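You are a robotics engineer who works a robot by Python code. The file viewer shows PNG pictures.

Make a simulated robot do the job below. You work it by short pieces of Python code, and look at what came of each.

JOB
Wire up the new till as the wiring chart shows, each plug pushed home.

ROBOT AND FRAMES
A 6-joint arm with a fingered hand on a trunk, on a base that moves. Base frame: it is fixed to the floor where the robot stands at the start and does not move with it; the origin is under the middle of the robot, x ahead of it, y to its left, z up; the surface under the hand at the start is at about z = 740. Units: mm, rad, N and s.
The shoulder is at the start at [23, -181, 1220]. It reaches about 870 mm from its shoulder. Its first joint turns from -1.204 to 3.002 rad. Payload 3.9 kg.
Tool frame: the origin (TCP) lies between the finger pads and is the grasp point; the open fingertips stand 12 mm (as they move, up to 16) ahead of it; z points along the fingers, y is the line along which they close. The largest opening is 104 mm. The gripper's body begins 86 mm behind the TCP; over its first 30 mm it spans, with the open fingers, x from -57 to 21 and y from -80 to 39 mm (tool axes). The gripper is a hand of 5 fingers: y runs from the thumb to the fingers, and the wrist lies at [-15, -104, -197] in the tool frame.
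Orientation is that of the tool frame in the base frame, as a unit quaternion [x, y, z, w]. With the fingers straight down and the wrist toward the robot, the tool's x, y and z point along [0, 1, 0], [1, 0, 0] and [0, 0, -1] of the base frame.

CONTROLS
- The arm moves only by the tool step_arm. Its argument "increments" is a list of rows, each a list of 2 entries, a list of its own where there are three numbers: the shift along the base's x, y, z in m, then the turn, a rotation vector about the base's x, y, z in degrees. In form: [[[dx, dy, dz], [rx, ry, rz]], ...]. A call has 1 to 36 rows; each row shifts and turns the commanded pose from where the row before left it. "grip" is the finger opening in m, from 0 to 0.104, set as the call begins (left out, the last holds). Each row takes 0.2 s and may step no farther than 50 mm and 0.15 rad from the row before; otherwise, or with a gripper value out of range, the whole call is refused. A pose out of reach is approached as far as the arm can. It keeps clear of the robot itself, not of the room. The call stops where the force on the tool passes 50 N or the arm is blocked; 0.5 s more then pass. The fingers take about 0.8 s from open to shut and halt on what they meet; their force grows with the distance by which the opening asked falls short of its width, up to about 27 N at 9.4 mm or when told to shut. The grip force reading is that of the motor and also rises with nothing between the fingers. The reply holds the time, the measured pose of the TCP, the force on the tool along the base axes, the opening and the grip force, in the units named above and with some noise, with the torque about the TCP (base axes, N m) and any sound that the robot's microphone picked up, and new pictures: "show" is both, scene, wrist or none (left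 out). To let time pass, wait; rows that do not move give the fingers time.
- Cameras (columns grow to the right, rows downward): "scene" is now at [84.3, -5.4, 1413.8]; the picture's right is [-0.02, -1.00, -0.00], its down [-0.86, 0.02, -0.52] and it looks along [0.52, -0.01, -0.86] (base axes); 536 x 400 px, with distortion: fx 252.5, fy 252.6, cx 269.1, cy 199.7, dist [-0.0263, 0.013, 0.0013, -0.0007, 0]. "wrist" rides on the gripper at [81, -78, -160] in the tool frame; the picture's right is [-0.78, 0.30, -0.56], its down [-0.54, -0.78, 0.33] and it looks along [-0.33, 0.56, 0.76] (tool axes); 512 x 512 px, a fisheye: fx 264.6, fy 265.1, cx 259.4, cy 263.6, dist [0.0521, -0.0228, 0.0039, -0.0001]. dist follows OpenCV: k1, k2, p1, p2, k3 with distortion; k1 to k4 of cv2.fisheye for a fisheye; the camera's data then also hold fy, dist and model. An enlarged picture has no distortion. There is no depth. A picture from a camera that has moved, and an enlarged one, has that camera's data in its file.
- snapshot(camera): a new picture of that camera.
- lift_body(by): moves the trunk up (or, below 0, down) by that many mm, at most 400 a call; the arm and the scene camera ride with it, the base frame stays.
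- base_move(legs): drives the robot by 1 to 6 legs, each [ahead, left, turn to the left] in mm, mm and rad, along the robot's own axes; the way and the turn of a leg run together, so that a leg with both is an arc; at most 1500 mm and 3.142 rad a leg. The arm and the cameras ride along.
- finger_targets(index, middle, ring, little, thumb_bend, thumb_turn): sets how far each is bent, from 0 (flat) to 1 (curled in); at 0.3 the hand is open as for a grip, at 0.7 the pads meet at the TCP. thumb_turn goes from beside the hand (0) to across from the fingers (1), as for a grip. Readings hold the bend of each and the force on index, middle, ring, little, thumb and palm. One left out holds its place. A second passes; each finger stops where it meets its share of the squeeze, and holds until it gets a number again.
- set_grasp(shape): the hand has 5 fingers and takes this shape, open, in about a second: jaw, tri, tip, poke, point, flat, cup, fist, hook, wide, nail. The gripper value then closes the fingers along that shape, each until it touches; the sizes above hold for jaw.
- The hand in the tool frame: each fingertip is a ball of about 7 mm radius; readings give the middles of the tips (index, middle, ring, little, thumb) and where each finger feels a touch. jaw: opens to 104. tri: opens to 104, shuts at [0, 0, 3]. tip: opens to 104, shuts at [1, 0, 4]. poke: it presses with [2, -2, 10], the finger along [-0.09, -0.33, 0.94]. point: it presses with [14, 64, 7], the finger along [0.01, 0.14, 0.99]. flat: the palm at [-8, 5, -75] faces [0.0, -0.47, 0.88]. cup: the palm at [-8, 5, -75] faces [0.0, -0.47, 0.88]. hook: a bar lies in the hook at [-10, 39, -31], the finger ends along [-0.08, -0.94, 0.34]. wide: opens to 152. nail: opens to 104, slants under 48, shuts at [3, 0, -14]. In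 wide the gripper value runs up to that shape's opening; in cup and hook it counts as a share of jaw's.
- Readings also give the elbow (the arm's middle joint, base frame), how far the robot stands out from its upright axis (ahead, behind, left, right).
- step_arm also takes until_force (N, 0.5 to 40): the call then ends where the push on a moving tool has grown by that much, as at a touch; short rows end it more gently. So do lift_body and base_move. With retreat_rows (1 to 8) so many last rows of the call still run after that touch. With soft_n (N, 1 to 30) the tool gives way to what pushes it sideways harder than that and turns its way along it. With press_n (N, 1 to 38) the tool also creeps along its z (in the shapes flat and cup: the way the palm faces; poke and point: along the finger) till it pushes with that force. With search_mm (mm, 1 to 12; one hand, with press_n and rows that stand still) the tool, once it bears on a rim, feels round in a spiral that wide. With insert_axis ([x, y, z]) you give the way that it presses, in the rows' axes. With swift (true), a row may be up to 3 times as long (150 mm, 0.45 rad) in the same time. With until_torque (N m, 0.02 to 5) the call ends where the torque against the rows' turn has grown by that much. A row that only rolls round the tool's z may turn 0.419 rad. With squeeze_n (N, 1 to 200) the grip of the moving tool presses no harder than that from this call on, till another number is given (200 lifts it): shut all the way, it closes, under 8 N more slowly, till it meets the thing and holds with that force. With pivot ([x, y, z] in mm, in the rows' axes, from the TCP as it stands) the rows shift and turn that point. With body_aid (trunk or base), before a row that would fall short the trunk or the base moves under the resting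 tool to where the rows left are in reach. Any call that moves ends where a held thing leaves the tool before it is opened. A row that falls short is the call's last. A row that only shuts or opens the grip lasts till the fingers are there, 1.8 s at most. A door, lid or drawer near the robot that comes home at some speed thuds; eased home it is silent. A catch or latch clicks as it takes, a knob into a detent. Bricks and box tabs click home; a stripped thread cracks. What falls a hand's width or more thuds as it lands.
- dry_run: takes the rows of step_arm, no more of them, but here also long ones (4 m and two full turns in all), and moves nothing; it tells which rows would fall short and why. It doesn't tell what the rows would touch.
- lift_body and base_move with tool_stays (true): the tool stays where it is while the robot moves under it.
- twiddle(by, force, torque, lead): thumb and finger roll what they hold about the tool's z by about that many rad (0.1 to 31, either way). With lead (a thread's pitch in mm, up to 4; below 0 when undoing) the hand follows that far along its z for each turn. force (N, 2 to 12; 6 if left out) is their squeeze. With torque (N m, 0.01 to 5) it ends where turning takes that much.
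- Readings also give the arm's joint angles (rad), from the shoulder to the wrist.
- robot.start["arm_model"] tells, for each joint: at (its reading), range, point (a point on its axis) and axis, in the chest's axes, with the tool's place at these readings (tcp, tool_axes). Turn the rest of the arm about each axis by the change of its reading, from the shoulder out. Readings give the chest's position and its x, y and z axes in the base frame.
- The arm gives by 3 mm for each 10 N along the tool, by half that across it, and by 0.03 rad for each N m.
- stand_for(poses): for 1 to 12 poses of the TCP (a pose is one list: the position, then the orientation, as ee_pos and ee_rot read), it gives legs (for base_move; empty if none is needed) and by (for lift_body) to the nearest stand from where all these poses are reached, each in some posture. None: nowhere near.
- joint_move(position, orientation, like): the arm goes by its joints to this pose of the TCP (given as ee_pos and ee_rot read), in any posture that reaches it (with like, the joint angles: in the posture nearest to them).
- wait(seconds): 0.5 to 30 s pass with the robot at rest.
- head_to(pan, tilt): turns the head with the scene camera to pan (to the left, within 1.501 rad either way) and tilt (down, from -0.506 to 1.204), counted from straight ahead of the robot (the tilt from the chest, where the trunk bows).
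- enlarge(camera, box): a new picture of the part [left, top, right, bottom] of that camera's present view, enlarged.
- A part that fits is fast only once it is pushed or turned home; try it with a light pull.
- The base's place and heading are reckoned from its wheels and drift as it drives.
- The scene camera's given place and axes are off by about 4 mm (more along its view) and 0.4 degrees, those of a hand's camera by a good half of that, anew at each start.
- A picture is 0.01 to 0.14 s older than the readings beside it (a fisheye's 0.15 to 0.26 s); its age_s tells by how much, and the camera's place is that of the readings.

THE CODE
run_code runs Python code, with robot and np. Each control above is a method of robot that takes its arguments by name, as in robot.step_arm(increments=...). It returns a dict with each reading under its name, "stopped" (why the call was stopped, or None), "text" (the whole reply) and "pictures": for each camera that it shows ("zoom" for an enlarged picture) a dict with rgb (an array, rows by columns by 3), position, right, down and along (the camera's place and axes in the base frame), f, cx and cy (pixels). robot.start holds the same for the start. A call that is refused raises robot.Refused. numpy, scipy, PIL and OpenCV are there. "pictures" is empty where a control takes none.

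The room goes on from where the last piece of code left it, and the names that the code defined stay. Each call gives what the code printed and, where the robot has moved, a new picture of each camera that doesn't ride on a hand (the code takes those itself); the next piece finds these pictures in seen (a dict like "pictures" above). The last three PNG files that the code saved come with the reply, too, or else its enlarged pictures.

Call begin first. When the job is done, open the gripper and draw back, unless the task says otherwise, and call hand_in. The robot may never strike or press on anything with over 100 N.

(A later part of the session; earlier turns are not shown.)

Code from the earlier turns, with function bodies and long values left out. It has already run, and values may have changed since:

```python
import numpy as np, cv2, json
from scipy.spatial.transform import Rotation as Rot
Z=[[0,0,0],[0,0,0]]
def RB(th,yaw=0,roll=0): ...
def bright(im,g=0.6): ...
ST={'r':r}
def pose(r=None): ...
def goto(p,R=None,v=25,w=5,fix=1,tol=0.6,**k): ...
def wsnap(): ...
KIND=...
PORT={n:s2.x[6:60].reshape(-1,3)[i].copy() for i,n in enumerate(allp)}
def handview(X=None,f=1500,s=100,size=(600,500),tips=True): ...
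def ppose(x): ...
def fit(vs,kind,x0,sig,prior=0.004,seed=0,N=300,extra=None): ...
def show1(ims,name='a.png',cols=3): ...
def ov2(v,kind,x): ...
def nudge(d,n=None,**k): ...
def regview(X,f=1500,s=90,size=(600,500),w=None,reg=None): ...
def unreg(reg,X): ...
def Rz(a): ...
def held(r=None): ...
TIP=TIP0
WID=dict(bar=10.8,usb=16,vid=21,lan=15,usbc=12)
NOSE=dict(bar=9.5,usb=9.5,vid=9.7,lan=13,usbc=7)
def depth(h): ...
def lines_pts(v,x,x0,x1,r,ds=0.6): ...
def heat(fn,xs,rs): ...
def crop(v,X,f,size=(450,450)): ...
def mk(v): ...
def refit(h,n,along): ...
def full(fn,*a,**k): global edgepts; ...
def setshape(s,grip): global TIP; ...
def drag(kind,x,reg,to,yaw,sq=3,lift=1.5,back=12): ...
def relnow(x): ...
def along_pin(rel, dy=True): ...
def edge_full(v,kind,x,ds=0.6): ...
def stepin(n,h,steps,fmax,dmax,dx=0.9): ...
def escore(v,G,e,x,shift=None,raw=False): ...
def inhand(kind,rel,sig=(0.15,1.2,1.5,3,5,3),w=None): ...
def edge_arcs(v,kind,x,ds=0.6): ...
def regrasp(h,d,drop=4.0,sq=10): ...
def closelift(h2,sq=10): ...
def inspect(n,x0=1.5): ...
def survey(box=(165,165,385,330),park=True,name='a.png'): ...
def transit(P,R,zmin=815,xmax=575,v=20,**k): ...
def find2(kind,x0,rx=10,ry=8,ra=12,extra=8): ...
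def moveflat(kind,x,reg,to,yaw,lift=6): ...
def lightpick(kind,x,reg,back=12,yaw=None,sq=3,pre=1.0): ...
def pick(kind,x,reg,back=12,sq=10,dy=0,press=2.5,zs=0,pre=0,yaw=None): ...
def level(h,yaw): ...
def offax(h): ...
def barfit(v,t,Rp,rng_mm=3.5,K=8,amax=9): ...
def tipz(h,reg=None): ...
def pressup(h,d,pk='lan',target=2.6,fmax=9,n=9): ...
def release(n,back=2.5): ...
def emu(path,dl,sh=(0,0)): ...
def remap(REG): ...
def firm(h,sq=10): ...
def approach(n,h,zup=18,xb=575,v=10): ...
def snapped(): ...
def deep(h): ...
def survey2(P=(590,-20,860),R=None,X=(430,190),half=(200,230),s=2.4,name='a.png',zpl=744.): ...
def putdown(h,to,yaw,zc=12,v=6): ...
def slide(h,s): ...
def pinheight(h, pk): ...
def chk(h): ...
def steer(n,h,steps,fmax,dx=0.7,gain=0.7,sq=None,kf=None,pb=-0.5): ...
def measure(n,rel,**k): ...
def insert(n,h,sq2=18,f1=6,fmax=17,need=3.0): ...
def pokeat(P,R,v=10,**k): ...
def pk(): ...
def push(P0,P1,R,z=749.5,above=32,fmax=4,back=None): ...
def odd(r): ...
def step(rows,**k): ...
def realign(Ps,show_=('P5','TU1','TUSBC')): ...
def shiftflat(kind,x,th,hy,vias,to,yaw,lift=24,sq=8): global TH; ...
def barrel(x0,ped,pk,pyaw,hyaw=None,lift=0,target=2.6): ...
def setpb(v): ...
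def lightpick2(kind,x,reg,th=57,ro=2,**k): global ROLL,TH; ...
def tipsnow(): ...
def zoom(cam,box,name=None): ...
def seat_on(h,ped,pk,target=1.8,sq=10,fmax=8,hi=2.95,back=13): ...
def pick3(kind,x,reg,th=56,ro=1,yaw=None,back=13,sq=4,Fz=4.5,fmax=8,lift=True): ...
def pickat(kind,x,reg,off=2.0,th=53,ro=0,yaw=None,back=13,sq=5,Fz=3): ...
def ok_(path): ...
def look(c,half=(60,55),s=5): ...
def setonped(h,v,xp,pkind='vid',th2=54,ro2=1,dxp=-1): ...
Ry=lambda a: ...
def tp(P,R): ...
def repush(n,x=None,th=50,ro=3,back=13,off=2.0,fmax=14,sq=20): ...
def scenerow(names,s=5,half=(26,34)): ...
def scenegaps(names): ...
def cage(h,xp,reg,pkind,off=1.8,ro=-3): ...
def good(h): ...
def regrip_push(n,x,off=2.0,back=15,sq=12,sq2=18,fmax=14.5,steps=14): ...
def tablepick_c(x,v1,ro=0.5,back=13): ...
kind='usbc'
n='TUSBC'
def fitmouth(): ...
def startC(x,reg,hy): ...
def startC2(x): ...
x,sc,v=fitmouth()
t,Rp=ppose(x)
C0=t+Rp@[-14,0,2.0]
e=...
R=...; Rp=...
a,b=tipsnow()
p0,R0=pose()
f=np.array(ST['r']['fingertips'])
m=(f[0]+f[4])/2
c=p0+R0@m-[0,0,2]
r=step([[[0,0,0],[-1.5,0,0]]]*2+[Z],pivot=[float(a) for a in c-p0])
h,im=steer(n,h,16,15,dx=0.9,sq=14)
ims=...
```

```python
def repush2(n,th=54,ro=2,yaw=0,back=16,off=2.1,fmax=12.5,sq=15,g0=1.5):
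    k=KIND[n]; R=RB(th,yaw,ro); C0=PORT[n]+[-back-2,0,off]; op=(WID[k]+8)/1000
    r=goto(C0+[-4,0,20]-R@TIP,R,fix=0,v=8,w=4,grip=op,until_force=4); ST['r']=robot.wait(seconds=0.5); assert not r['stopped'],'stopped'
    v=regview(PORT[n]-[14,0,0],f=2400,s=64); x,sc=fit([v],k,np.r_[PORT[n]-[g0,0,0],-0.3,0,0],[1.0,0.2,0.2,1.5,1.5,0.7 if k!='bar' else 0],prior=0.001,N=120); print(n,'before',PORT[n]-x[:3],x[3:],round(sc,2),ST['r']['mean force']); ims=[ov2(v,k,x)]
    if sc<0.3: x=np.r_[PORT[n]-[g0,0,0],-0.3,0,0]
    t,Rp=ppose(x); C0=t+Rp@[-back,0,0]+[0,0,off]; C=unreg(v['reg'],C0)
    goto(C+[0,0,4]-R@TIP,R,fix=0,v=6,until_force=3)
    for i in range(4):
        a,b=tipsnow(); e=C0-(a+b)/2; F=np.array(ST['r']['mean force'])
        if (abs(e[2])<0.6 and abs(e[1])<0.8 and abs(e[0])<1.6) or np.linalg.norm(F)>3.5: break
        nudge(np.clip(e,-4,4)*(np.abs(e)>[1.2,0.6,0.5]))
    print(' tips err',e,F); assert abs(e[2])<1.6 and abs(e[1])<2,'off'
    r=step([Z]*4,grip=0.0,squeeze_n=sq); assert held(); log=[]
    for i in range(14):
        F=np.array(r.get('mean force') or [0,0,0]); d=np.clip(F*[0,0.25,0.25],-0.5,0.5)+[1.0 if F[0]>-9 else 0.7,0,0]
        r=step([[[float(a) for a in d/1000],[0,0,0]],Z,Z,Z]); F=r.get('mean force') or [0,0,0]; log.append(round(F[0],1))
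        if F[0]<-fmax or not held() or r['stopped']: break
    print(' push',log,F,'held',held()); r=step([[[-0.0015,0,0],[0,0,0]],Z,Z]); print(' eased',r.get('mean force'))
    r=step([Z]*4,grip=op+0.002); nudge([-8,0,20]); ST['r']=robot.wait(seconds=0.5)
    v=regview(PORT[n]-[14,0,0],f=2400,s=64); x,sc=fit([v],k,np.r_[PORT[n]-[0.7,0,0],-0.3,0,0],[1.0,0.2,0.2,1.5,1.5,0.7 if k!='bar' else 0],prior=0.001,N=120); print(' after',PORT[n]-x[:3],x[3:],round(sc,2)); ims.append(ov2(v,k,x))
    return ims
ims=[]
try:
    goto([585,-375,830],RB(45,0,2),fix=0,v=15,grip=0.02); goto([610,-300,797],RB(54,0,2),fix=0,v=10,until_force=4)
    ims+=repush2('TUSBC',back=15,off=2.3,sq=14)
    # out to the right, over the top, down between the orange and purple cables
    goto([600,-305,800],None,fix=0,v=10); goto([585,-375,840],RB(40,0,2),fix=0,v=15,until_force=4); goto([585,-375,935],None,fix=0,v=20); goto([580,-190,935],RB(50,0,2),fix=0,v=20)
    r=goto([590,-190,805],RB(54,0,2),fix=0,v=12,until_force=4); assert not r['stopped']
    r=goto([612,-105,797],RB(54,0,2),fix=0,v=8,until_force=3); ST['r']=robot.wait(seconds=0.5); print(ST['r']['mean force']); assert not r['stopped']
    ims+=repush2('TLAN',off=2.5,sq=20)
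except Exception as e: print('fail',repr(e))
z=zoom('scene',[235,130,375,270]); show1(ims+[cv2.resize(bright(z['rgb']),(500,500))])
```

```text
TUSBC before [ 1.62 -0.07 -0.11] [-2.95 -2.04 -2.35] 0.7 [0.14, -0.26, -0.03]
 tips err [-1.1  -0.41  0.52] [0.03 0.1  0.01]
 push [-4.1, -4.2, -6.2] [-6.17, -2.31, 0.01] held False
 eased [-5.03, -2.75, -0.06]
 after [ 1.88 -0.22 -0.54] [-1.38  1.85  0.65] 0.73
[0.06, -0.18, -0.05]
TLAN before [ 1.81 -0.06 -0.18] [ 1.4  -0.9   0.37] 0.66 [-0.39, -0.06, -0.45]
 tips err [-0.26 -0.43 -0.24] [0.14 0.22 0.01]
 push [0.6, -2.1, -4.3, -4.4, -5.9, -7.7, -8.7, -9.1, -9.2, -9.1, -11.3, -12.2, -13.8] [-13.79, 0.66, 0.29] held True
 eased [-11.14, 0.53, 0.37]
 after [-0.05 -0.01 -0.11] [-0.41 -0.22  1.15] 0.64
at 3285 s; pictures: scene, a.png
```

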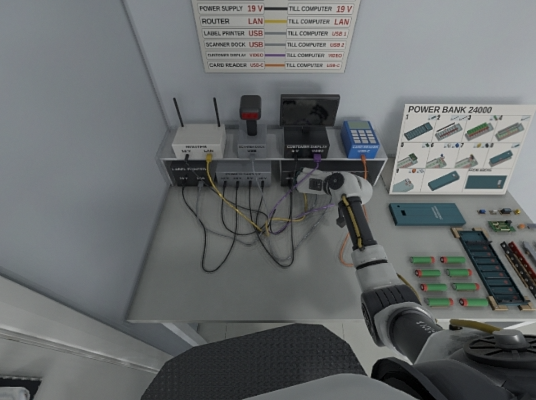

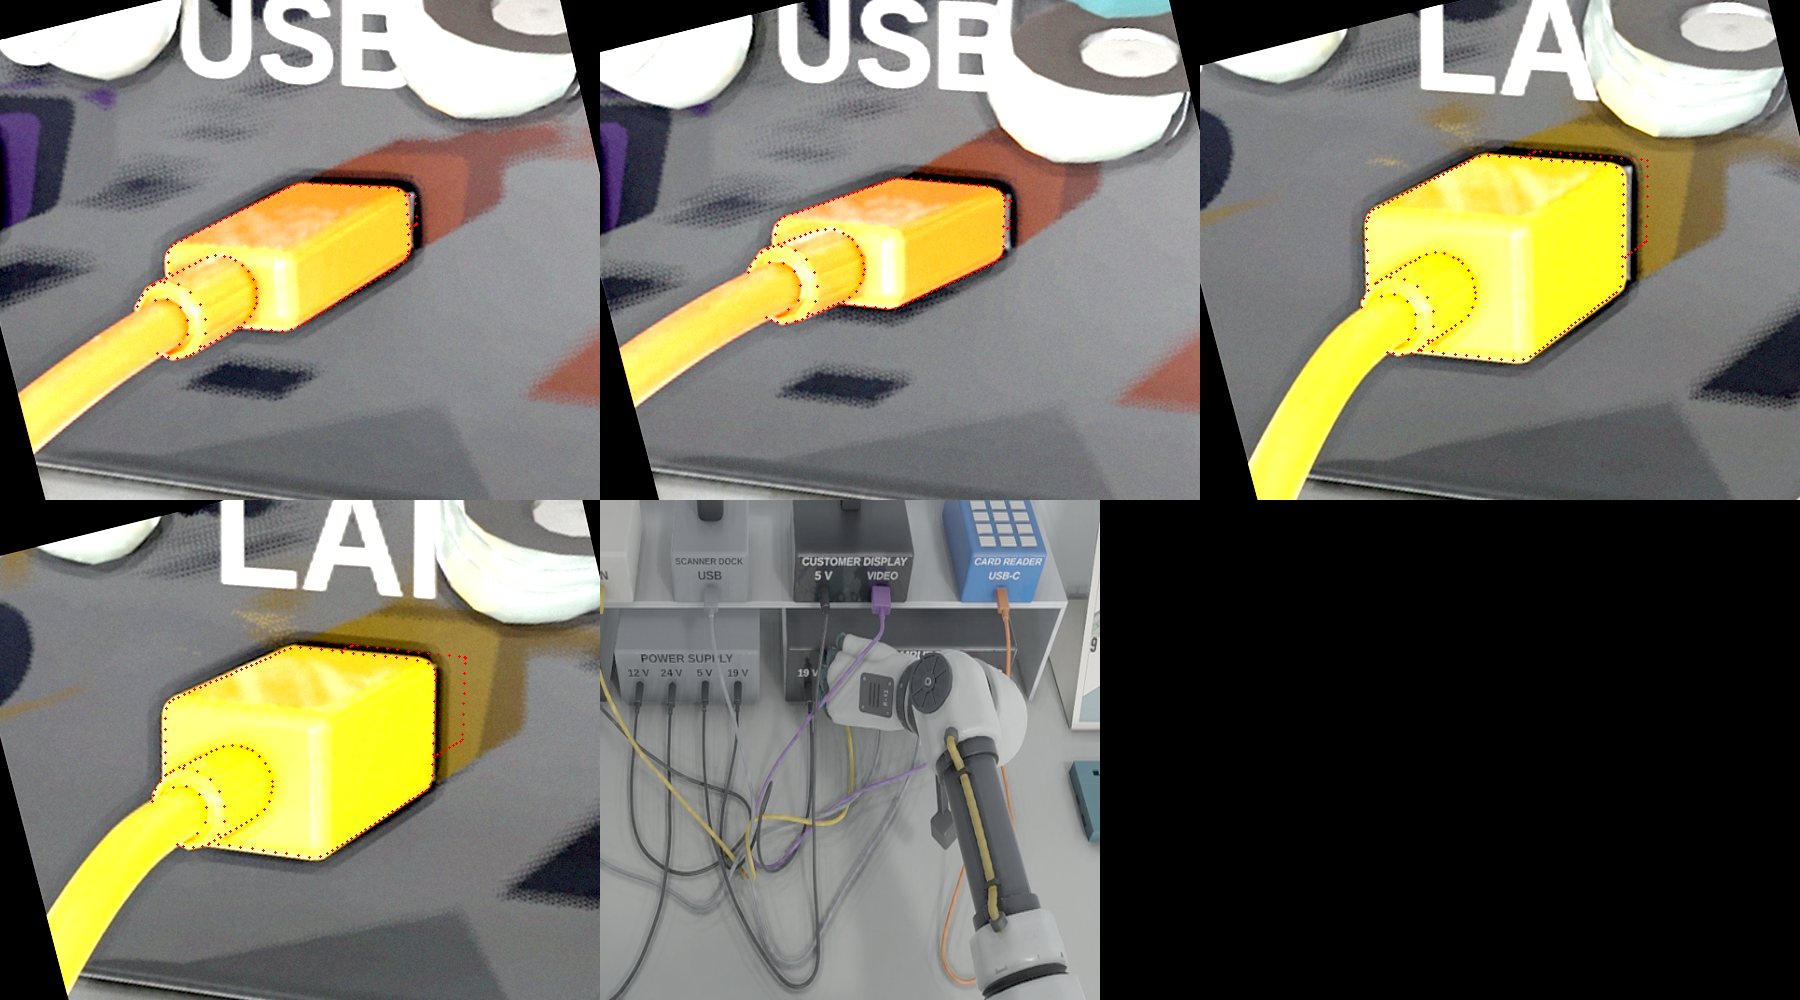

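```python
print(pose()[0])
def gapof(n,g0=1.2):
    k=KIND[n]; v=regview(PORT[n]-[14,0,0],f=2400,s=64); x,sc=fit([v],k,np.r_[PORT[n]-[g0,0,0],-0.3,0,0],[1.0,0.15,0.15,1.2,1.2,0.7 if k!='bar' else 0],prior=0.001,N=120)
    print(n,'gap',PORT[n]-x[:3],x[3:],round(sc,2)); return ov2(v,k,x),(PORT[n]-x[:3])[0]
ims=[]
r=goto([615,-78,800],RB(54,0,2),fix=0,v=6,until_force=3); ST['r']=robot.wait(seconds=0.5); print(ST['r']['mean force'])
im,gT=gapof('T19'); ims.append(im)
im,gU=gapof('TU1'); ims.append(im)
z=zoom('scene',[235,130,375,270]); show1(ims+[cv2.resize(bright(z['rgb']),(500,500))])
```

```text
[627.7 -99.2 793.5]
[0.18, -0.18, -0.41]
T19 gap [-0.63  0.08  0.01] [ 0.87 -2.61  0.  ] 0.47
TU1 gap [ 0.98 -0.23 -0.18] [-3.44 -0.62 -1.37] 0.71
at 3287 s; pictures: scene, a.png
```

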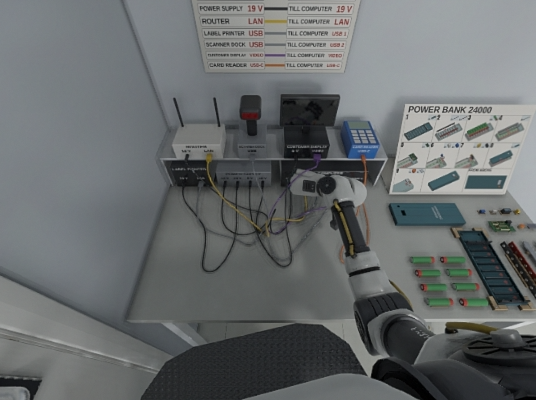

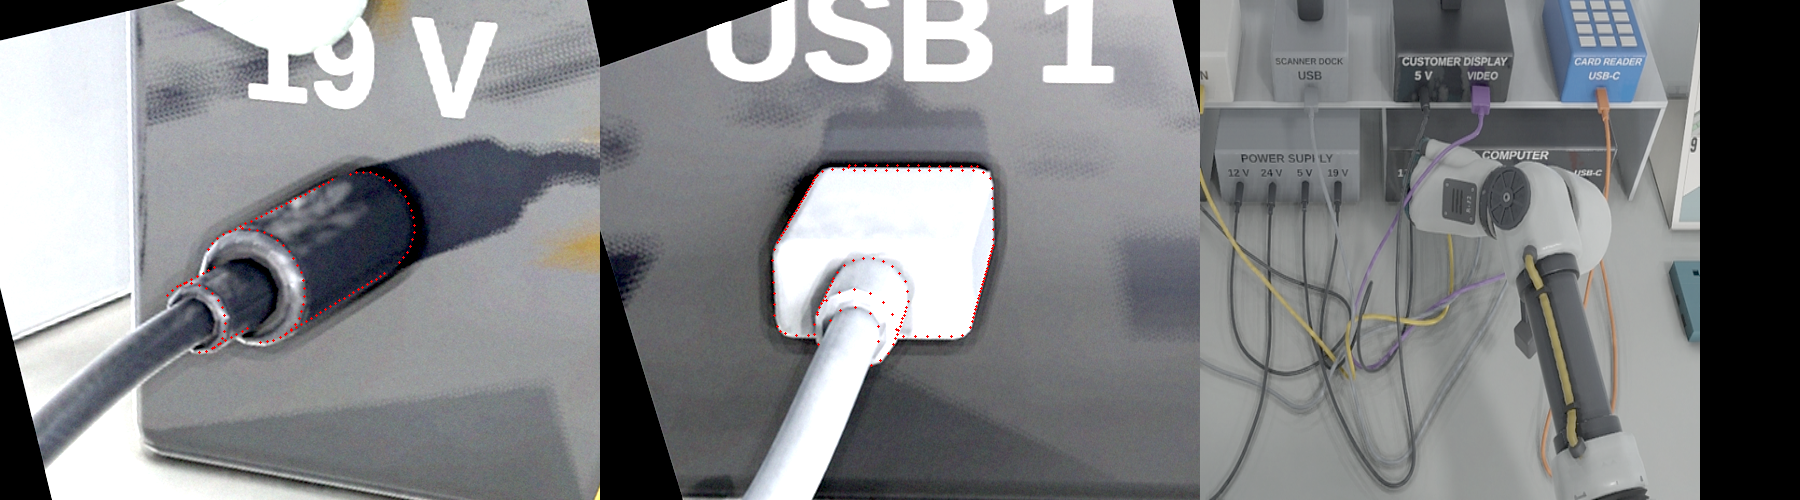

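```python
ims=[]
try:
    r=goto([600,-120,802],None,fix=0,v=8,until_force=3); r=goto([590,-190,805],None,fix=0,v=10,until_force=3); assert not r['stopped']
    r=goto([580,-190,935],RB(50,0,2),fix=0,v=14,until_force=3); assert not r['stopped']
    goto([585,-375,935],RB(40,0,2),fix=0,v=20); goto([585,-375,830],RB(45,0,2),fix=0,v=15,grip=0.02,until_force=4); goto([610,-300,797],RB(49,3,6),fix=0,v=10,until_force=4)
    ims+=repush2('TUSBC',th=49,ro=6,yaw=2,back=14.5,off=2.7,sq=13,fmax=11.5,g0=1.8)
except Exception as e: print('fail',repr(e)); ims.append(handview()['rgb'])
show1(ims)
```

```text
TUSBC before [ 2.04 -0.37 -0.48] [-1.07  1.32 -0.03] 0.74 [0.22, 0.01, 0.08]
 tips err [-0.31  0.76  0.17] [-0.03 -0.38  0.11]
 push [-0.4, -1.6, -4.0, -6.0, -7.3, -8.3, -9.0, -9.1, -10.5, -10.5, -10.4, -10.9, -10.4, -10.4] [-10.45, 0.56, -0.04] held True
 eased [-7.91, -0.46, -0.22]
 after [ 0.37 -0.12 -0.21] [-0.96 -2.13 -0.27] 0.73
at 3336 s; pictures: scene, a.png
```

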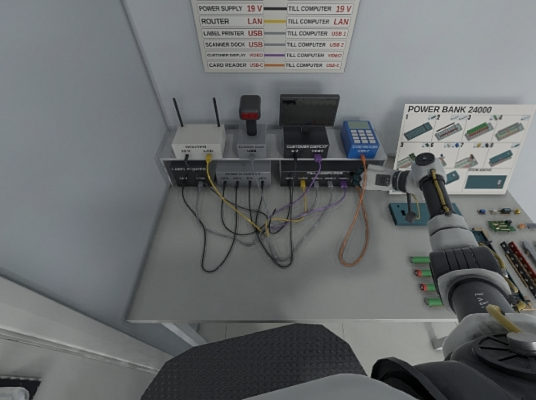

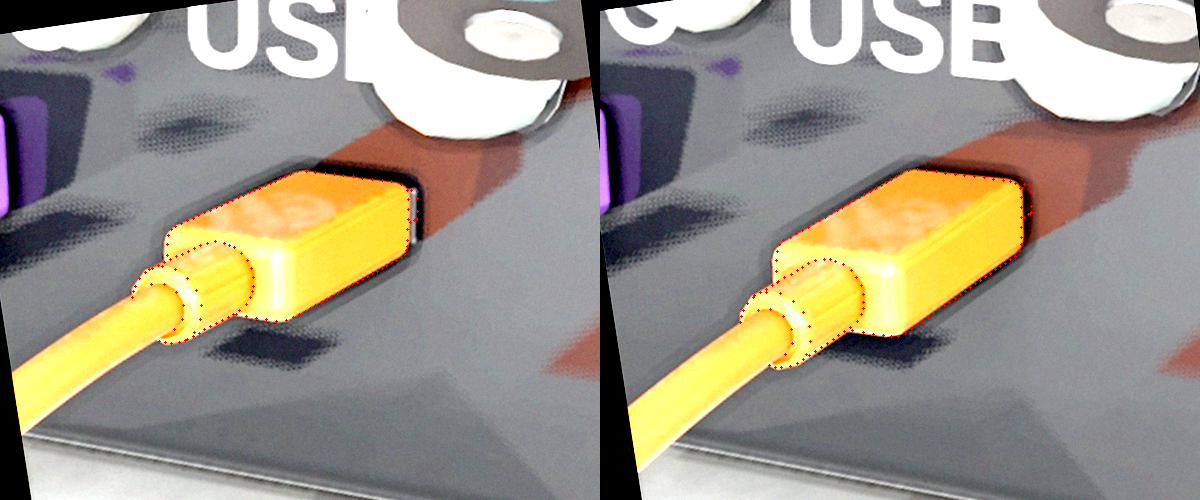

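```python
goto([600,-305,800],None,fix=0,v=10); goto([585,-375,840],RB(40,0,2),fix=0,v=15,until_force=4); goto([575,-375,945],None,fix=0,v=20); goto([525,-200,950],RB(45,0,2),fix=0,v=20)
r=robot.base_move(legs=[[-9,0,0.36]]); ST['r']=r; print(r['stopped'],odd(r),r['robot x, y, heading'],r['ee_pos'])
ST['r']=robot.head_to(pan=-0.50,tilt=0.85)
for nm in ('P24','P12','LUSB','L24'):
    y=PORT[nm][1]; out=[]
    for th,yw in ((50,0),(50,10),(50,20),(44,10)):
        R=RB(th,yw,2); out.append(ok_([tp([590,100,935],R),tp([600,y,935],R),tp([615,y,795],R),tp([628,y,772],R),tp([636,y,772],R)])[:7])
    print(nm,round(y),out)
z=zoom('scene',[150,110,330,290]); show1([cv2.resize(bright(z['rgb']),(800,800))])
```

```text
None [] [-50.9, 24.3, 0.568] [560.2, 13.5, 951.2]
P24 130 ['ok', 'ok', 'ok', 'ok']
P12 174 ['ok', 'ok', 'ok', 'ok']
LUSB 258 ['ok', 'ok', 'ok', 'ok']
L24 319 [' row 2,', 'ok', 'ok', 'ok']
at 3349 s; pictures: scene, a.png
```

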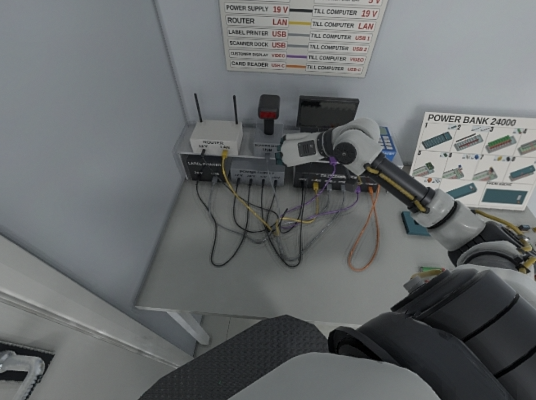

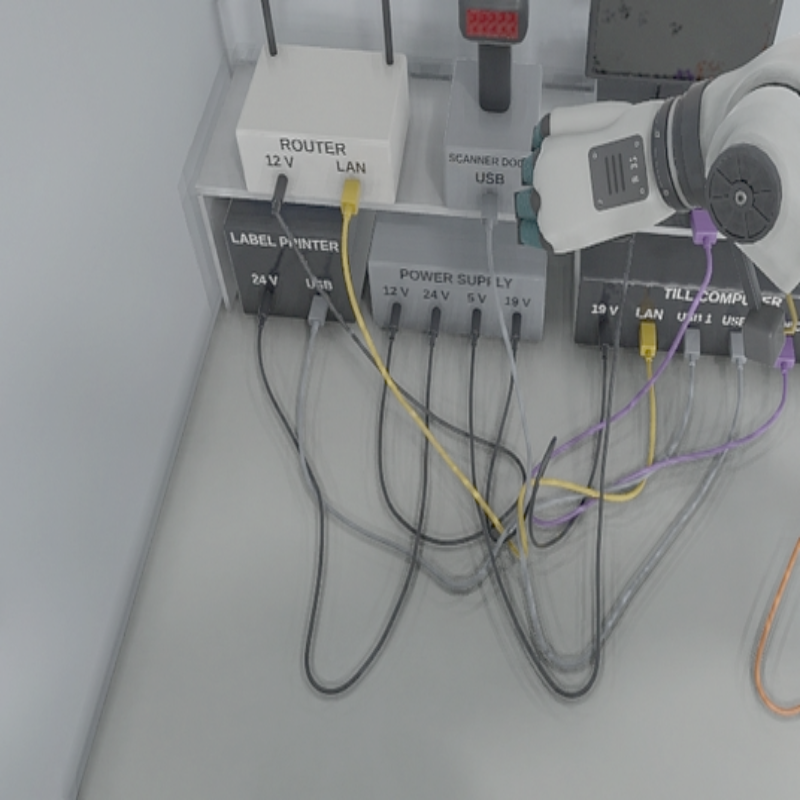

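```python
ims=[]
try:
    goto([572,145,945],RB(50,0,1),fix=0,v=20,grip=0.019)
    r=goto([575,145,812],None,fix=0,v=10,until_force=3); assert not r['stopped']
    r=goto([605,132,800],RB(52,0,1),fix=0,v=8,until_force=3); assert not r['stopped']
    ims+=repush2('P24',th=52,ro=1,back=15,off=2.1,sq=17,fmax=12.5,g0=2.0)
    r=goto([615,172,797],RB(52,0,1),fix=0,v=6,until_force=3); ST['r']=robot.wait(seconds=0.5); print(ST['r']['mean force']); assert not r['stopped']
    im,g=gapof('P12',0.3); ims.append(im)
    if g>-0.4: ims+=repush2('P12',th=52,ro=1,back=15,off=2.1,sq=17,fmax=12.5,g0=0.5)[1:]
except Exception as e: print('fail',repr(e)); ims.append(handview()['rgb'])
z=zoom('scene',[150,110,330,290]); show1(ims+[cv2.resize(bright(z['rgb']),(500,500))])
```

```text
P24 before [ 2.09  0.2  -0.04] [-1.9  -3.04  0.  ] 0.67 [-0.04, -0.35, 0.08]
 tips err [-1.23  0.   -0.31] [-0.32  0.37 -0.14]
 push [1.3, -2.4, -2.7, -3.2, -6.4, -8.3, -8.8, -9.1, -9.9, -10.3, -11.1, -12.6] [-12.59, 0.62, 0.0] held True
 eased [-10.2, 0.77, 0.41]
 after [-1.1   0.12 -0.12] [-0.35 -0.87 -0.  ] 0.69
[0.04, -0.39, -0.14]
P12 gap [-0.24  0.15 -0.06] [-2.96 -2.67 -0.  ] 0.58
P12 before [-0.2   0.14 -0.05] [-2.98 -2.69 -0.  ] 0.59 [0.16, 0.09, -0.15]
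 tips err [ 0.01 -0.25 -0.27] [ 0.1  -0.18 -0.12]
 push [1.2, -1.5, -3.0, -5.0, -6.6, -7.0, -8.8, -9.6, -9.9, -11.2, -12.9] [-12.88, -0.21, 0.59] held True
 eased [-9.91, -0.12, -0.19]
 after [-1.03  0.3  -0.05] [-2.3  -1.14  0.  ] 0.58
at 3408 s; pictures: scene, a.png
```

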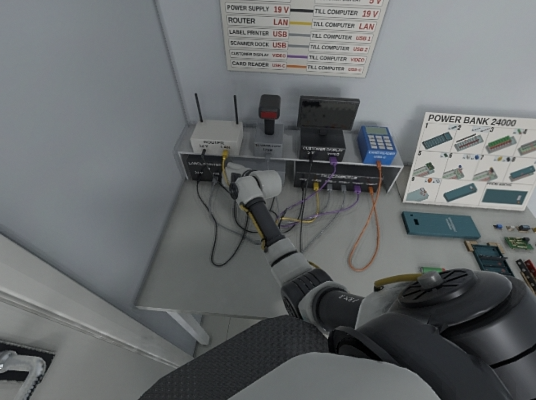

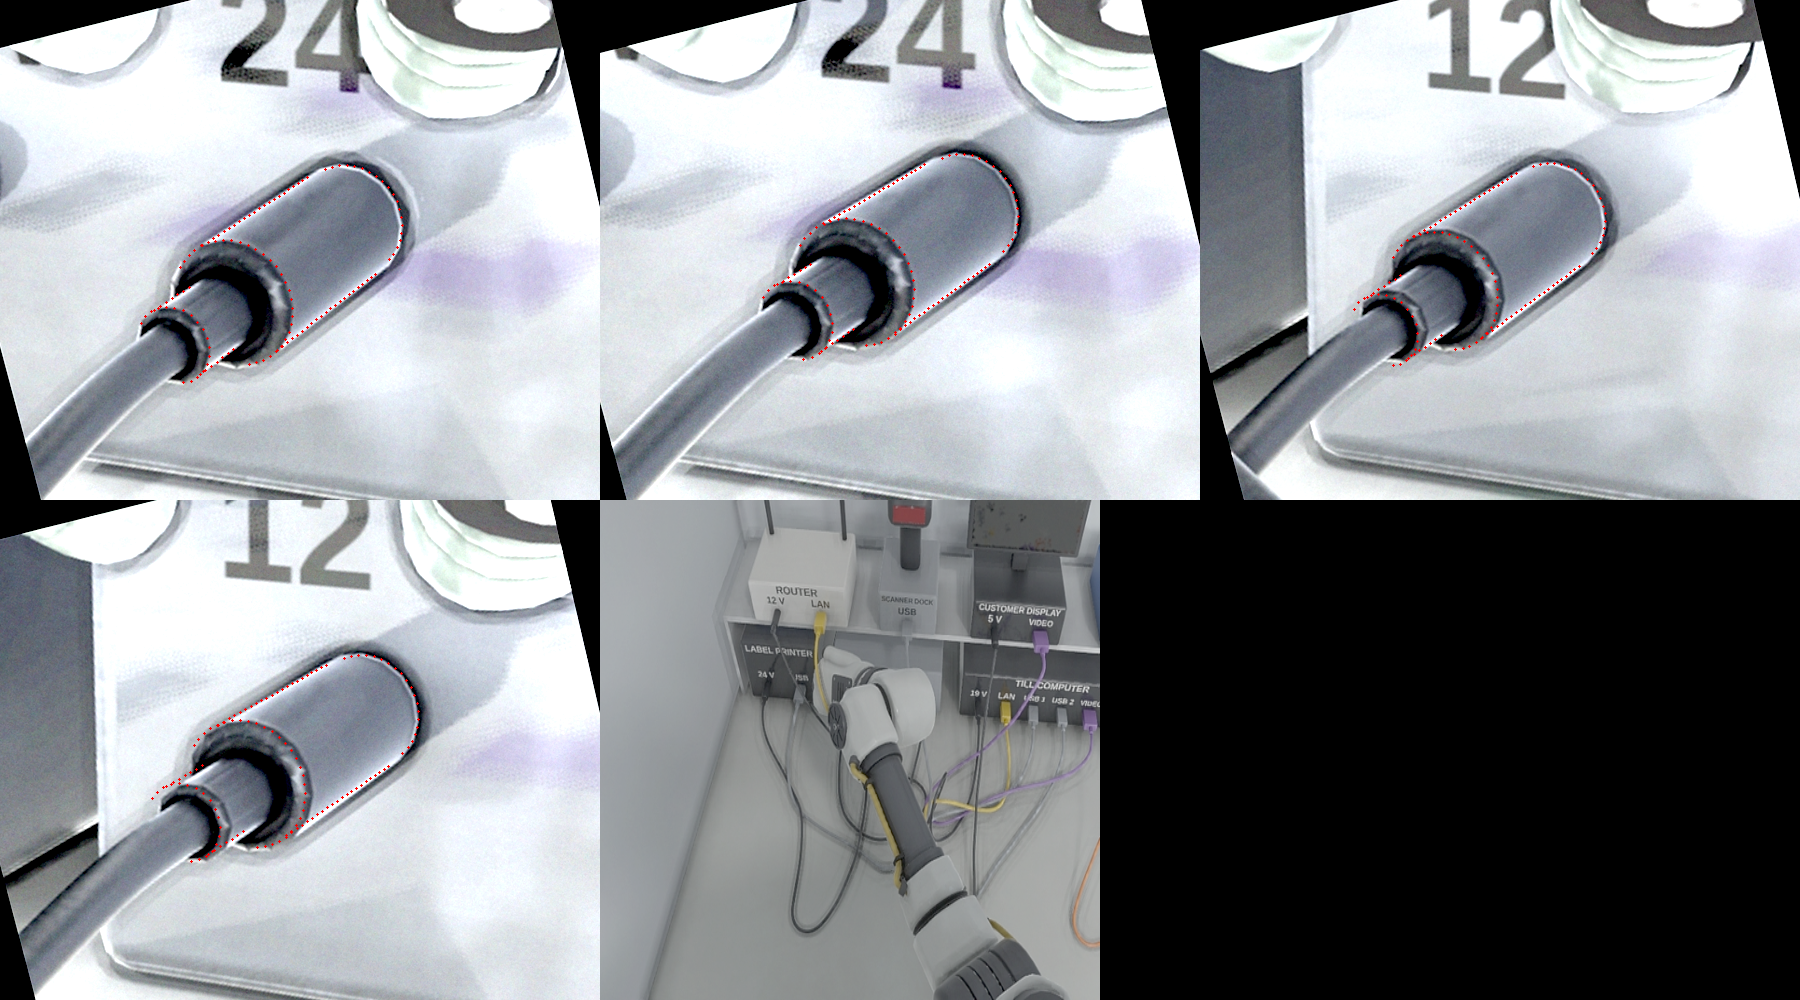

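```python
ims=[]
try:
    r=goto([600,150,802],None,fix=0,v=8,until_force=3); r=goto([575,145,815],None,fix=0,v=10,until_force=3); assert not r['stopped']
    r=goto([575,145,945],RB(50,5,1),fix=0,v=14,until_force=3); assert not r['stopped']
    R=RB(50,12,1); path=[tp([590,330,945],R),tp([588,330,815],R),tp([612,321,797],R)]; t=ok_(path); print(t); assert t=='ok'
    goto(*path[0],fix=0,v=18,grip=0.019); r=goto(*path[1],fix=0,v=10,until_force=3); assert not r['stopped']
    r=goto(*path[2],fix=0,v=8,until_force=3); assert not r['stopped']
    ims+=repush2('L24',th=51,ro=1,yaw=5,back=15.5,off=2.1,sq=17,fmax=12.5,g0=1.0)
    r=goto([617,290,797],RB(51,5,2),fix=0,v=6,until_force=3); ST['r']=robot.wait(seconds=0.5); print(ST['r']['mean force'])
    im,gL=gapof('LUSB',1.2); ims.append(im)
except Exception as e: print('fail',repr(e)); ims.append(handview()['rgb'])
z=zoom('scene',[150,110,330,290]); show1(ims+[cv2.resize(bright(z['rgb']),(500,500))],cols=2)
```

```text
STOP stopped in row 7: the force on the tool changed by as much as was asked; the commanded pose now lies on the row's line, as far along as the tool got
fail AssertionError()
at 3416 s; pictures: scene, a.png
```

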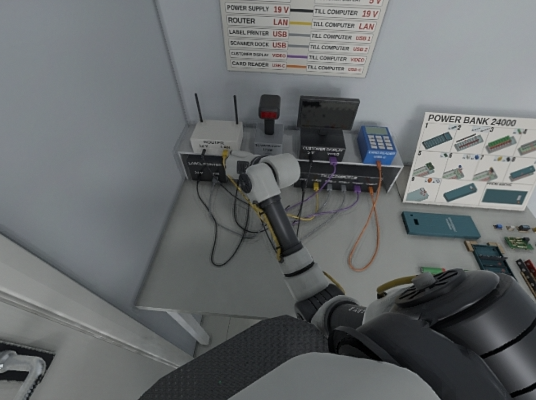

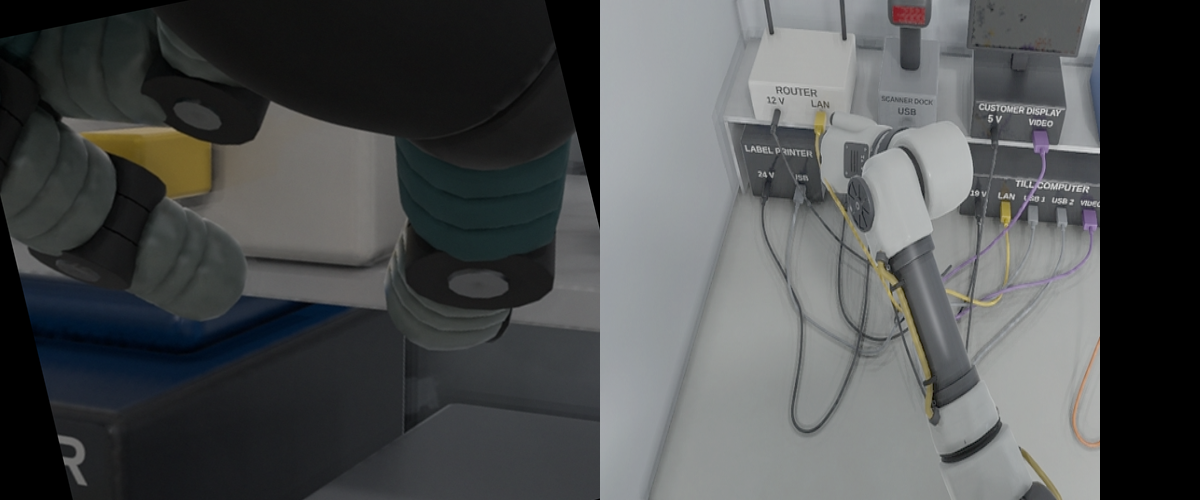

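```python
ST['r']=robot.wait(seconds=0.5); print(ST['r']['mean force'],ST['r']['wrist_torque'],ST['r']['ee_pos']); w0=wsnap()
nudge([0,0,-25],n=5); ST['r']=robot.wait(seconds=0.5); print(ST['r']['mean force'],ST['r']['wrist_torque']); w1=wsnap(); p,R0=pose(); print('cam',p+R0@[81,-78,-160])
z=zoom('scene',[220,170,340,290]); show1([cv2.resize(bright(w0['rgb']),(640,640)),cv2.resize(bright(w1['rgb']),(640,640)),cv2.resize(bright(z['rgb']),(640,640))])
```

```text
[0.72, 0.05, -1.16] [-0.05, -0.04, -0.03] [574.8, 143.1, 890.2]
[-0.03, -0.17, 0.18] [-0.03, 0.0, -0.02]
cam [403.86  57.05 903.08]
at 3418 s; pictures: scene, a.png
```

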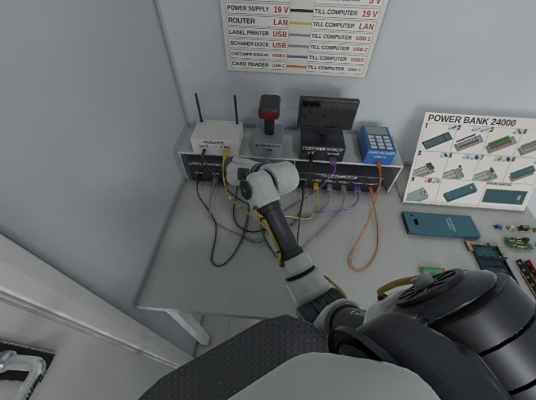

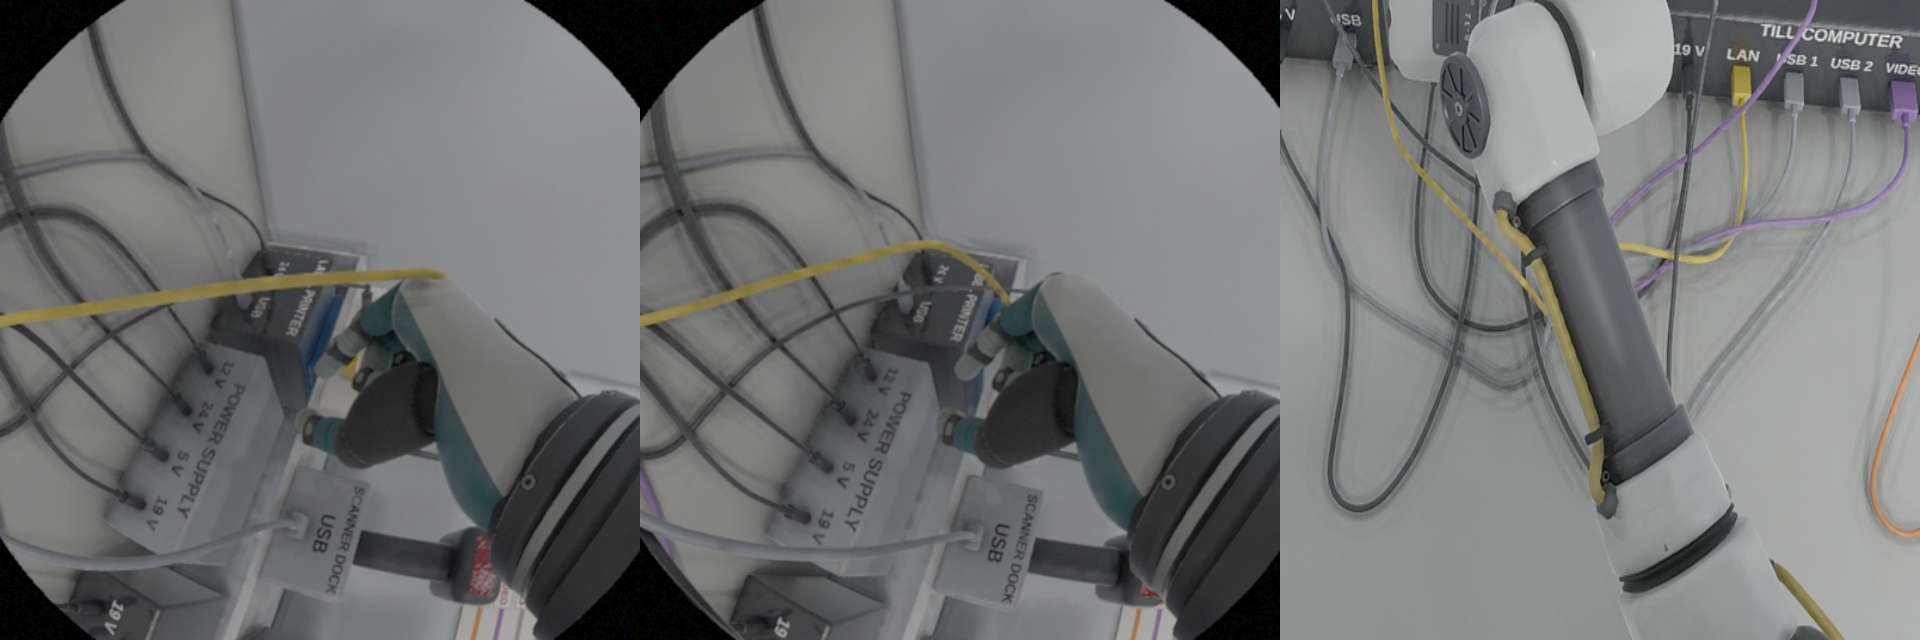

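```python
ims=[]
try:
    r=goto([580,118,866],RB(50,0,1),fix=0,v=8,until_force=2.5); assert not r['stopped']
    r=goto([580,118,955],None,fix=0,v=10,until_force=2.5); assert not r['stopped']
    R=RB(50,12,1); path=[tp([590,335,955],R),tp([588,335,815],R),tp([612,321,797],R)]; t=ok_(path); print(t); assert t=='ok'
    r=goto(*path[0],fix=0,v=18,grip=0.019,until_force=3); assert not r['stopped']
    r=goto(*path[1],fix=0,v=10,until_force=3); assert not r['stopped']
    r=goto(*path[2],fix=0,v=8,until_force=3); assert not r['stopped']
    ims+=repush2('L24',th=51,ro=1,yaw=5,back=15.5,off=2.1,sq=17,fmax=12.5,g0=1.0)
    r=goto([617,290,797],RB(51,5,2),fix=0,v=6,until_force=3); ST['r']=robot.wait(seconds=0.5); print(ST['r']['mean force'])
    im,gL=gapof('LUSB',1.2); ims.append(im)
except Exception as e: print('fail',repr(e)); ims.append(handview()['rgb'])
ims.append(bright(wsnap()['rgb'])); show1(ims,cols=2)
```

```text
ok
L24 before [-0.84  0.26  0.24] [-0.95 -2.07  0.  ] 0.51 [-0.14, -0.07, 0.03]
 tips err [-0.51  0.13 -0.36] [-0.79 -0.1   0.06]
 push [-0.4, -1.9] [-1.93, -2.12, 0.01] held False
 eased [-1.37, -2.41, -1.65]
 after [-1.26 -0.04 -0.06] [-1.37  1.82  0.  ] 0.46
[0.17, -0.54, 0.01]
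LUSB gap [ 1.54  0.24 -0.13] [-1.76 -1.14 -1.23] 0.7
at 3459 s; pictures: scene, a.png
```

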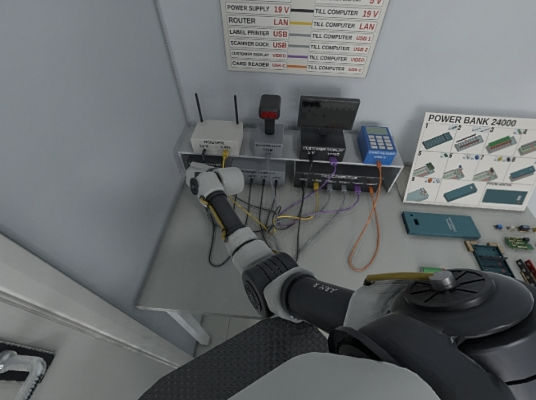

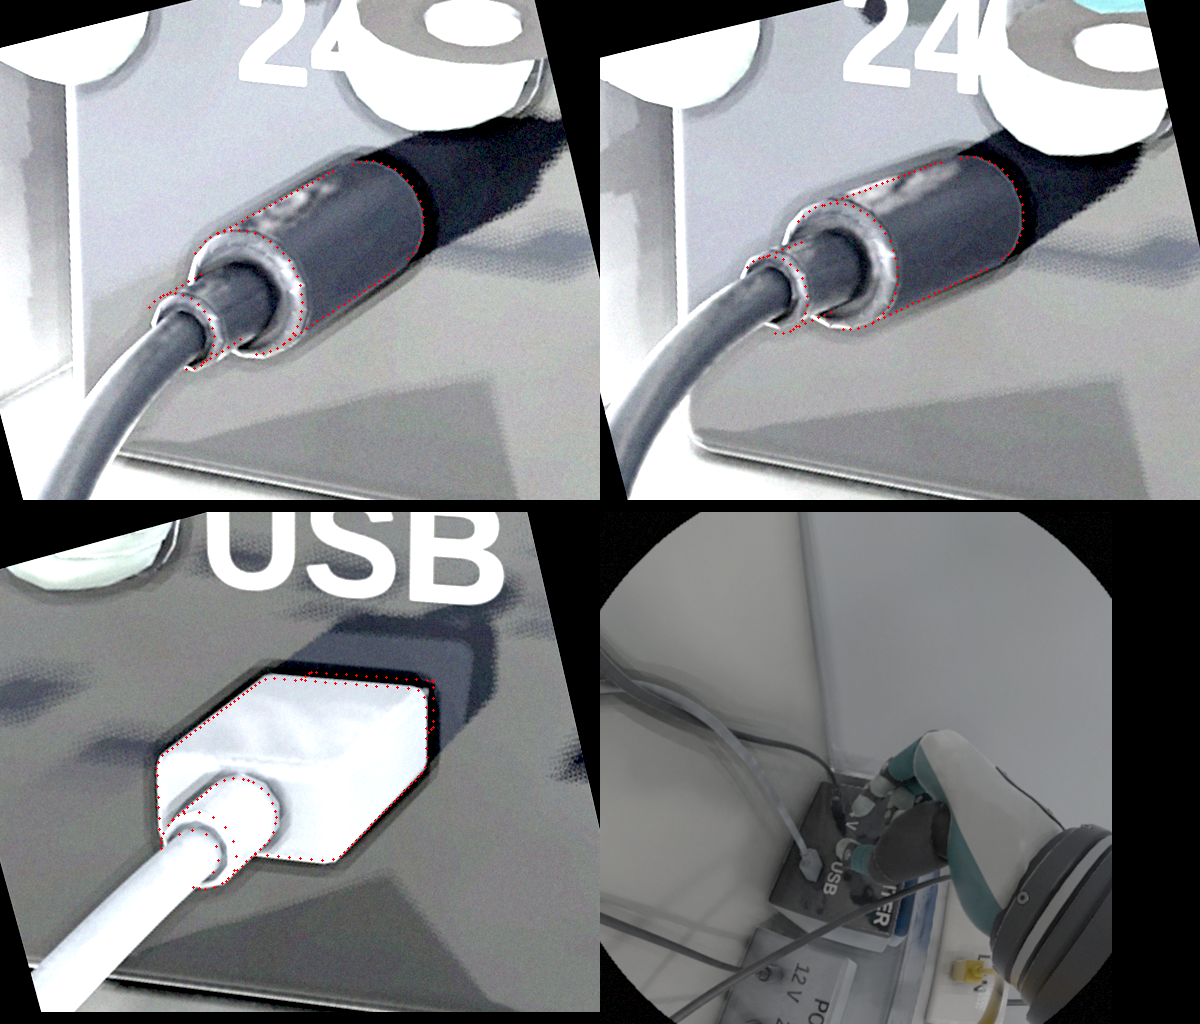

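```python
ims=[]
try:
    r=goto([615,260,797],RB(51,2,3),fix=0,v=6,until_force=3); assert not r['stopped']
    ims+=repush2('LUSB',th=51,ro=3,yaw=1,back=15.5,off=2.4,sq=18,fmax=12.5,g0=1.4)[1:]
    r=goto([612,312,800],RB(50,8,1),fix=0,v=8,until_force=3); ST['r']=robot.wait(seconds=0.5); im,g=gapof('L24',0.0); ims.append(im)
    r=goto([590,340,815],RB(50,12,1),fix=0,v=8,until_force=3); assert not r['stopped']
    r=goto([590,340,940],None,fix=0,v=10,until_force=2.5); assert not r['stopped']
    r=goto([615,PORT['R12'][1],925],RB(50,6,1),fix=0,v=12,until_force=3); ST['r']=robot.wait(seconds=0.5); im,gR=gapof('R12',0.0); ims.append(im)
    r=goto([615,PORT['RLAN'][1],925],RB(50,2,1),fix=0,v=12,until_force=3); ST['r']=robot.wait(seconds=0.5); im,gRL=gapof('RLAN',0.7); ims.append(im)
    r=goto([612,PORT['SUSB'][1],925],RB(50,0,2),fix=0,v=15,until_force=3); ST['r']=robot.wait(seconds=0.5); im,gS=gapof('SUSB',0.3); ims.append(im)
except Exception as e: print('fail',repr(e)); ims.append(bright(wsnap()['rgb']))
show1(ims)
```

```text
LUSB before [0.13 0.15 0.08] [ 0.75 -0.74 -0.08] 0.6 [-0.11, 0.23, -0.33]
no landmarks
no landmarks
no landmarks
no landmarks
 tips err [0.65 0.79 0.83] [-0.58  0.07  0.26]
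 push [-2.2, -4.0, -6.3, -7.9, -8.8, -9.7, -10.5, -11.5, -12.7] [-12.66, -0.24, 0.68] held True
 eased [-10.12, 0.07, 0.44]
 after [0.06 0.04 0.22] [-0.18 -0.41  1.98] 0.63
L24 gap [-0.5  -0.06 -0.17] [-2.37  0.89  0.  ] 0.47
R12 gap [-2.14  0.27  0.3 ] [-1.55 -1.18  0.  ] 0.63
RLAN gap [-0.79  0.24 -0.07] [-0.51 -0.43  0.34] 0.58
SUSB gap [-0.73  0.2  -0.  ] [ 1.57 -3.28  0.22] 0.59
at 3509 s; pictures: scene, a.png
```

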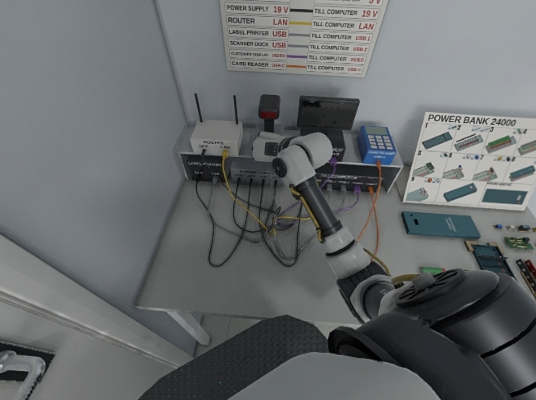

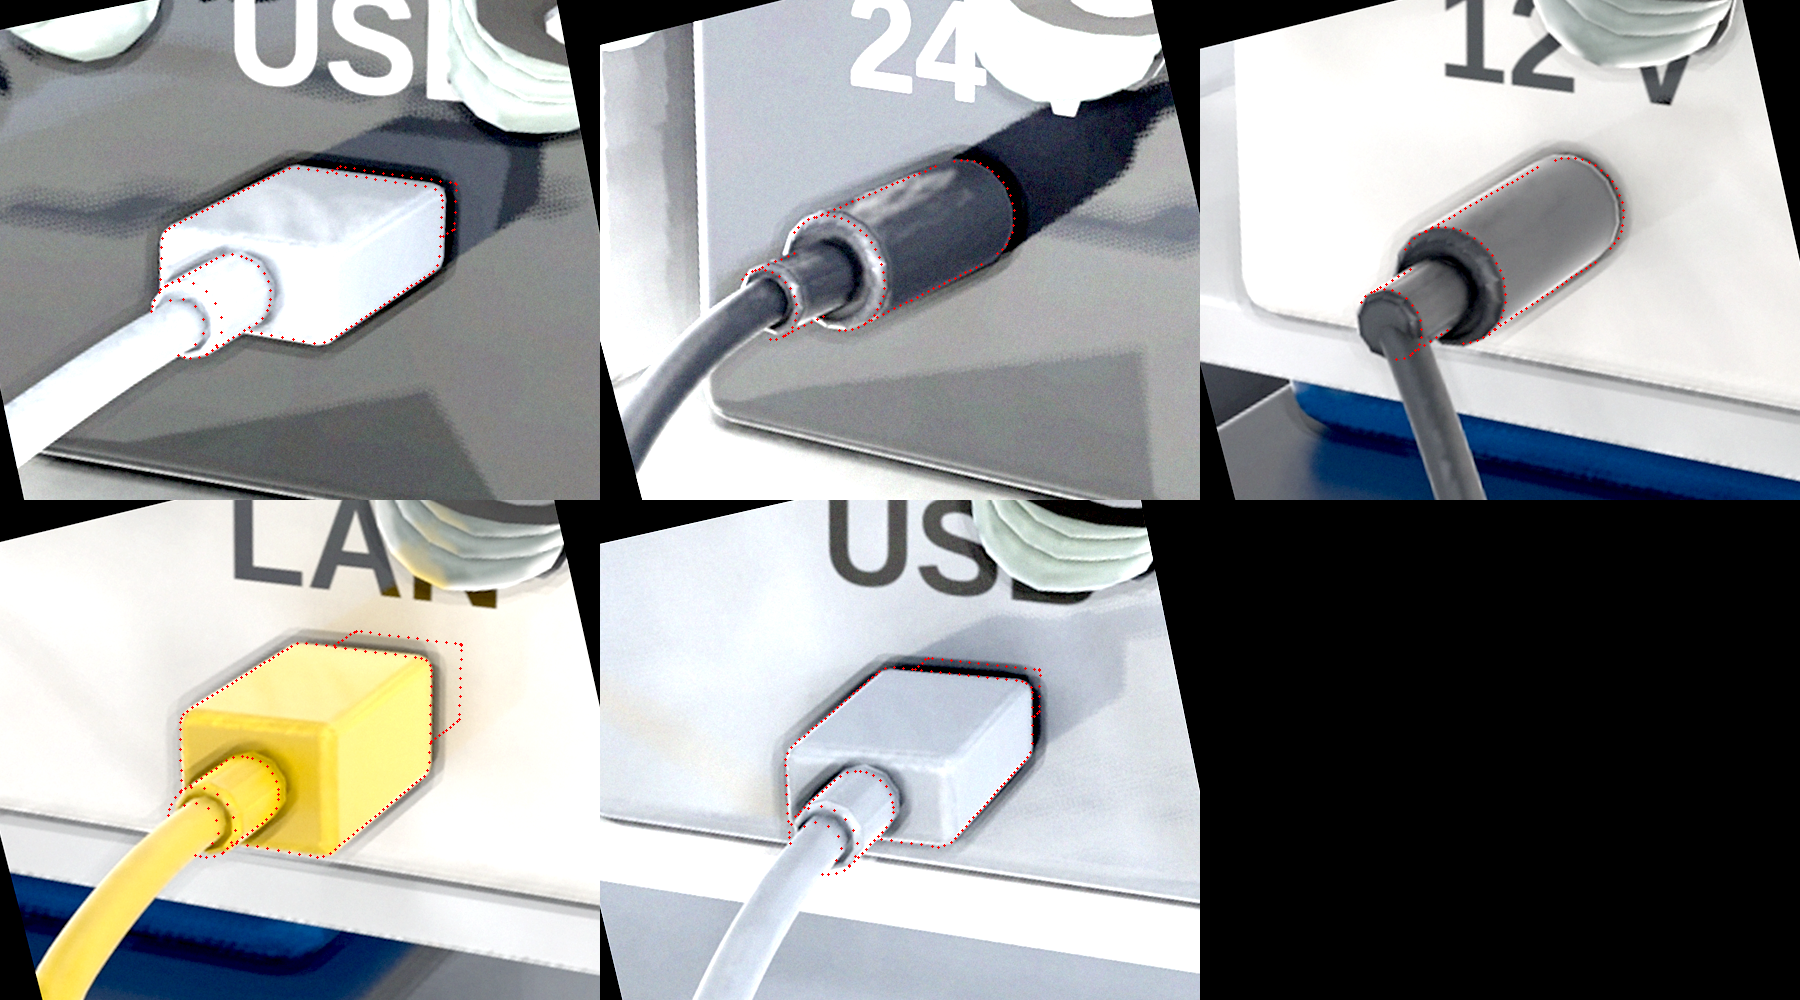

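```python
ims=[]
try:
    ims+=repush2('SUSB',th=52,ro=2,back=15.5,off=2.4,sq=18,fmax=12.5,g0=-0.5)[1:]
    goto([600,PORT['SUSB'][1],950],None,fix=0,v=12)
    R=RB(50,12,1); path=[tp([590,338,955],R),tp([588,338,815],R),tp([612,321,797],R)]
    r=goto(*path[0],fix=0,v=20,grip=0.019,until_force=3); assert not r['stopped']
    r=goto(*path[1],fix=0,v=10,until_force=3); assert not r['stopped']
    r=goto(*path[2],fix=0,v=8,until_force=3); assert not r['stopped']
    ims+=repush2('L24',th=51,ro=3.5,yaw=2,back=16,off=2.7,sq=15,fmax=12,g0=-0.5)
    r=goto([612,322,800],RB(50,8,1),fix=0,v=8,until_force=3); r=goto([590,340,815],RB(50,12,1),fix=0,v=8,until_force=3); assert not r['stopped']
    r=goto([590,340,955],None,fix=0,v=10,until_force=2.5); assert not r['stopped']
except Exception as e: print('fail',repr(e)); ims.append(bright(wsnap()['rgb']))
show1(ims)
```

```text
SUSB before [-0.45  0.16  0.12] [ 1.69 -2.93 -0.16] 0.59 [0.23, 0.46, -0.14]
 tips err [-0.04 -0.34 -0.09] [0.14 0.06 0.02]
 push [1.2, -2.3, -4.1, -6.2, -7.0, -8.5, -8.7, -10.3, -10.8, -12.4, -13.2] [-13.21, 0.19, -0.02] held True
 eased [-12.12, 0.62, 0.24]
 after [-0.3   0.    0.06] [-0.82 -1.3   0.45] 0.52
L24 before [-0.78  0.29 -0.07] [-2.03  1.18 -0.  ] 0.49 [0.01, -0.16, 0.1]
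 tips err [-0.58  0.68  0.36] [ 0.4  -0.44  0.27]
fail AssertionError()
at 3560 s; pictures: scene, a.png
```

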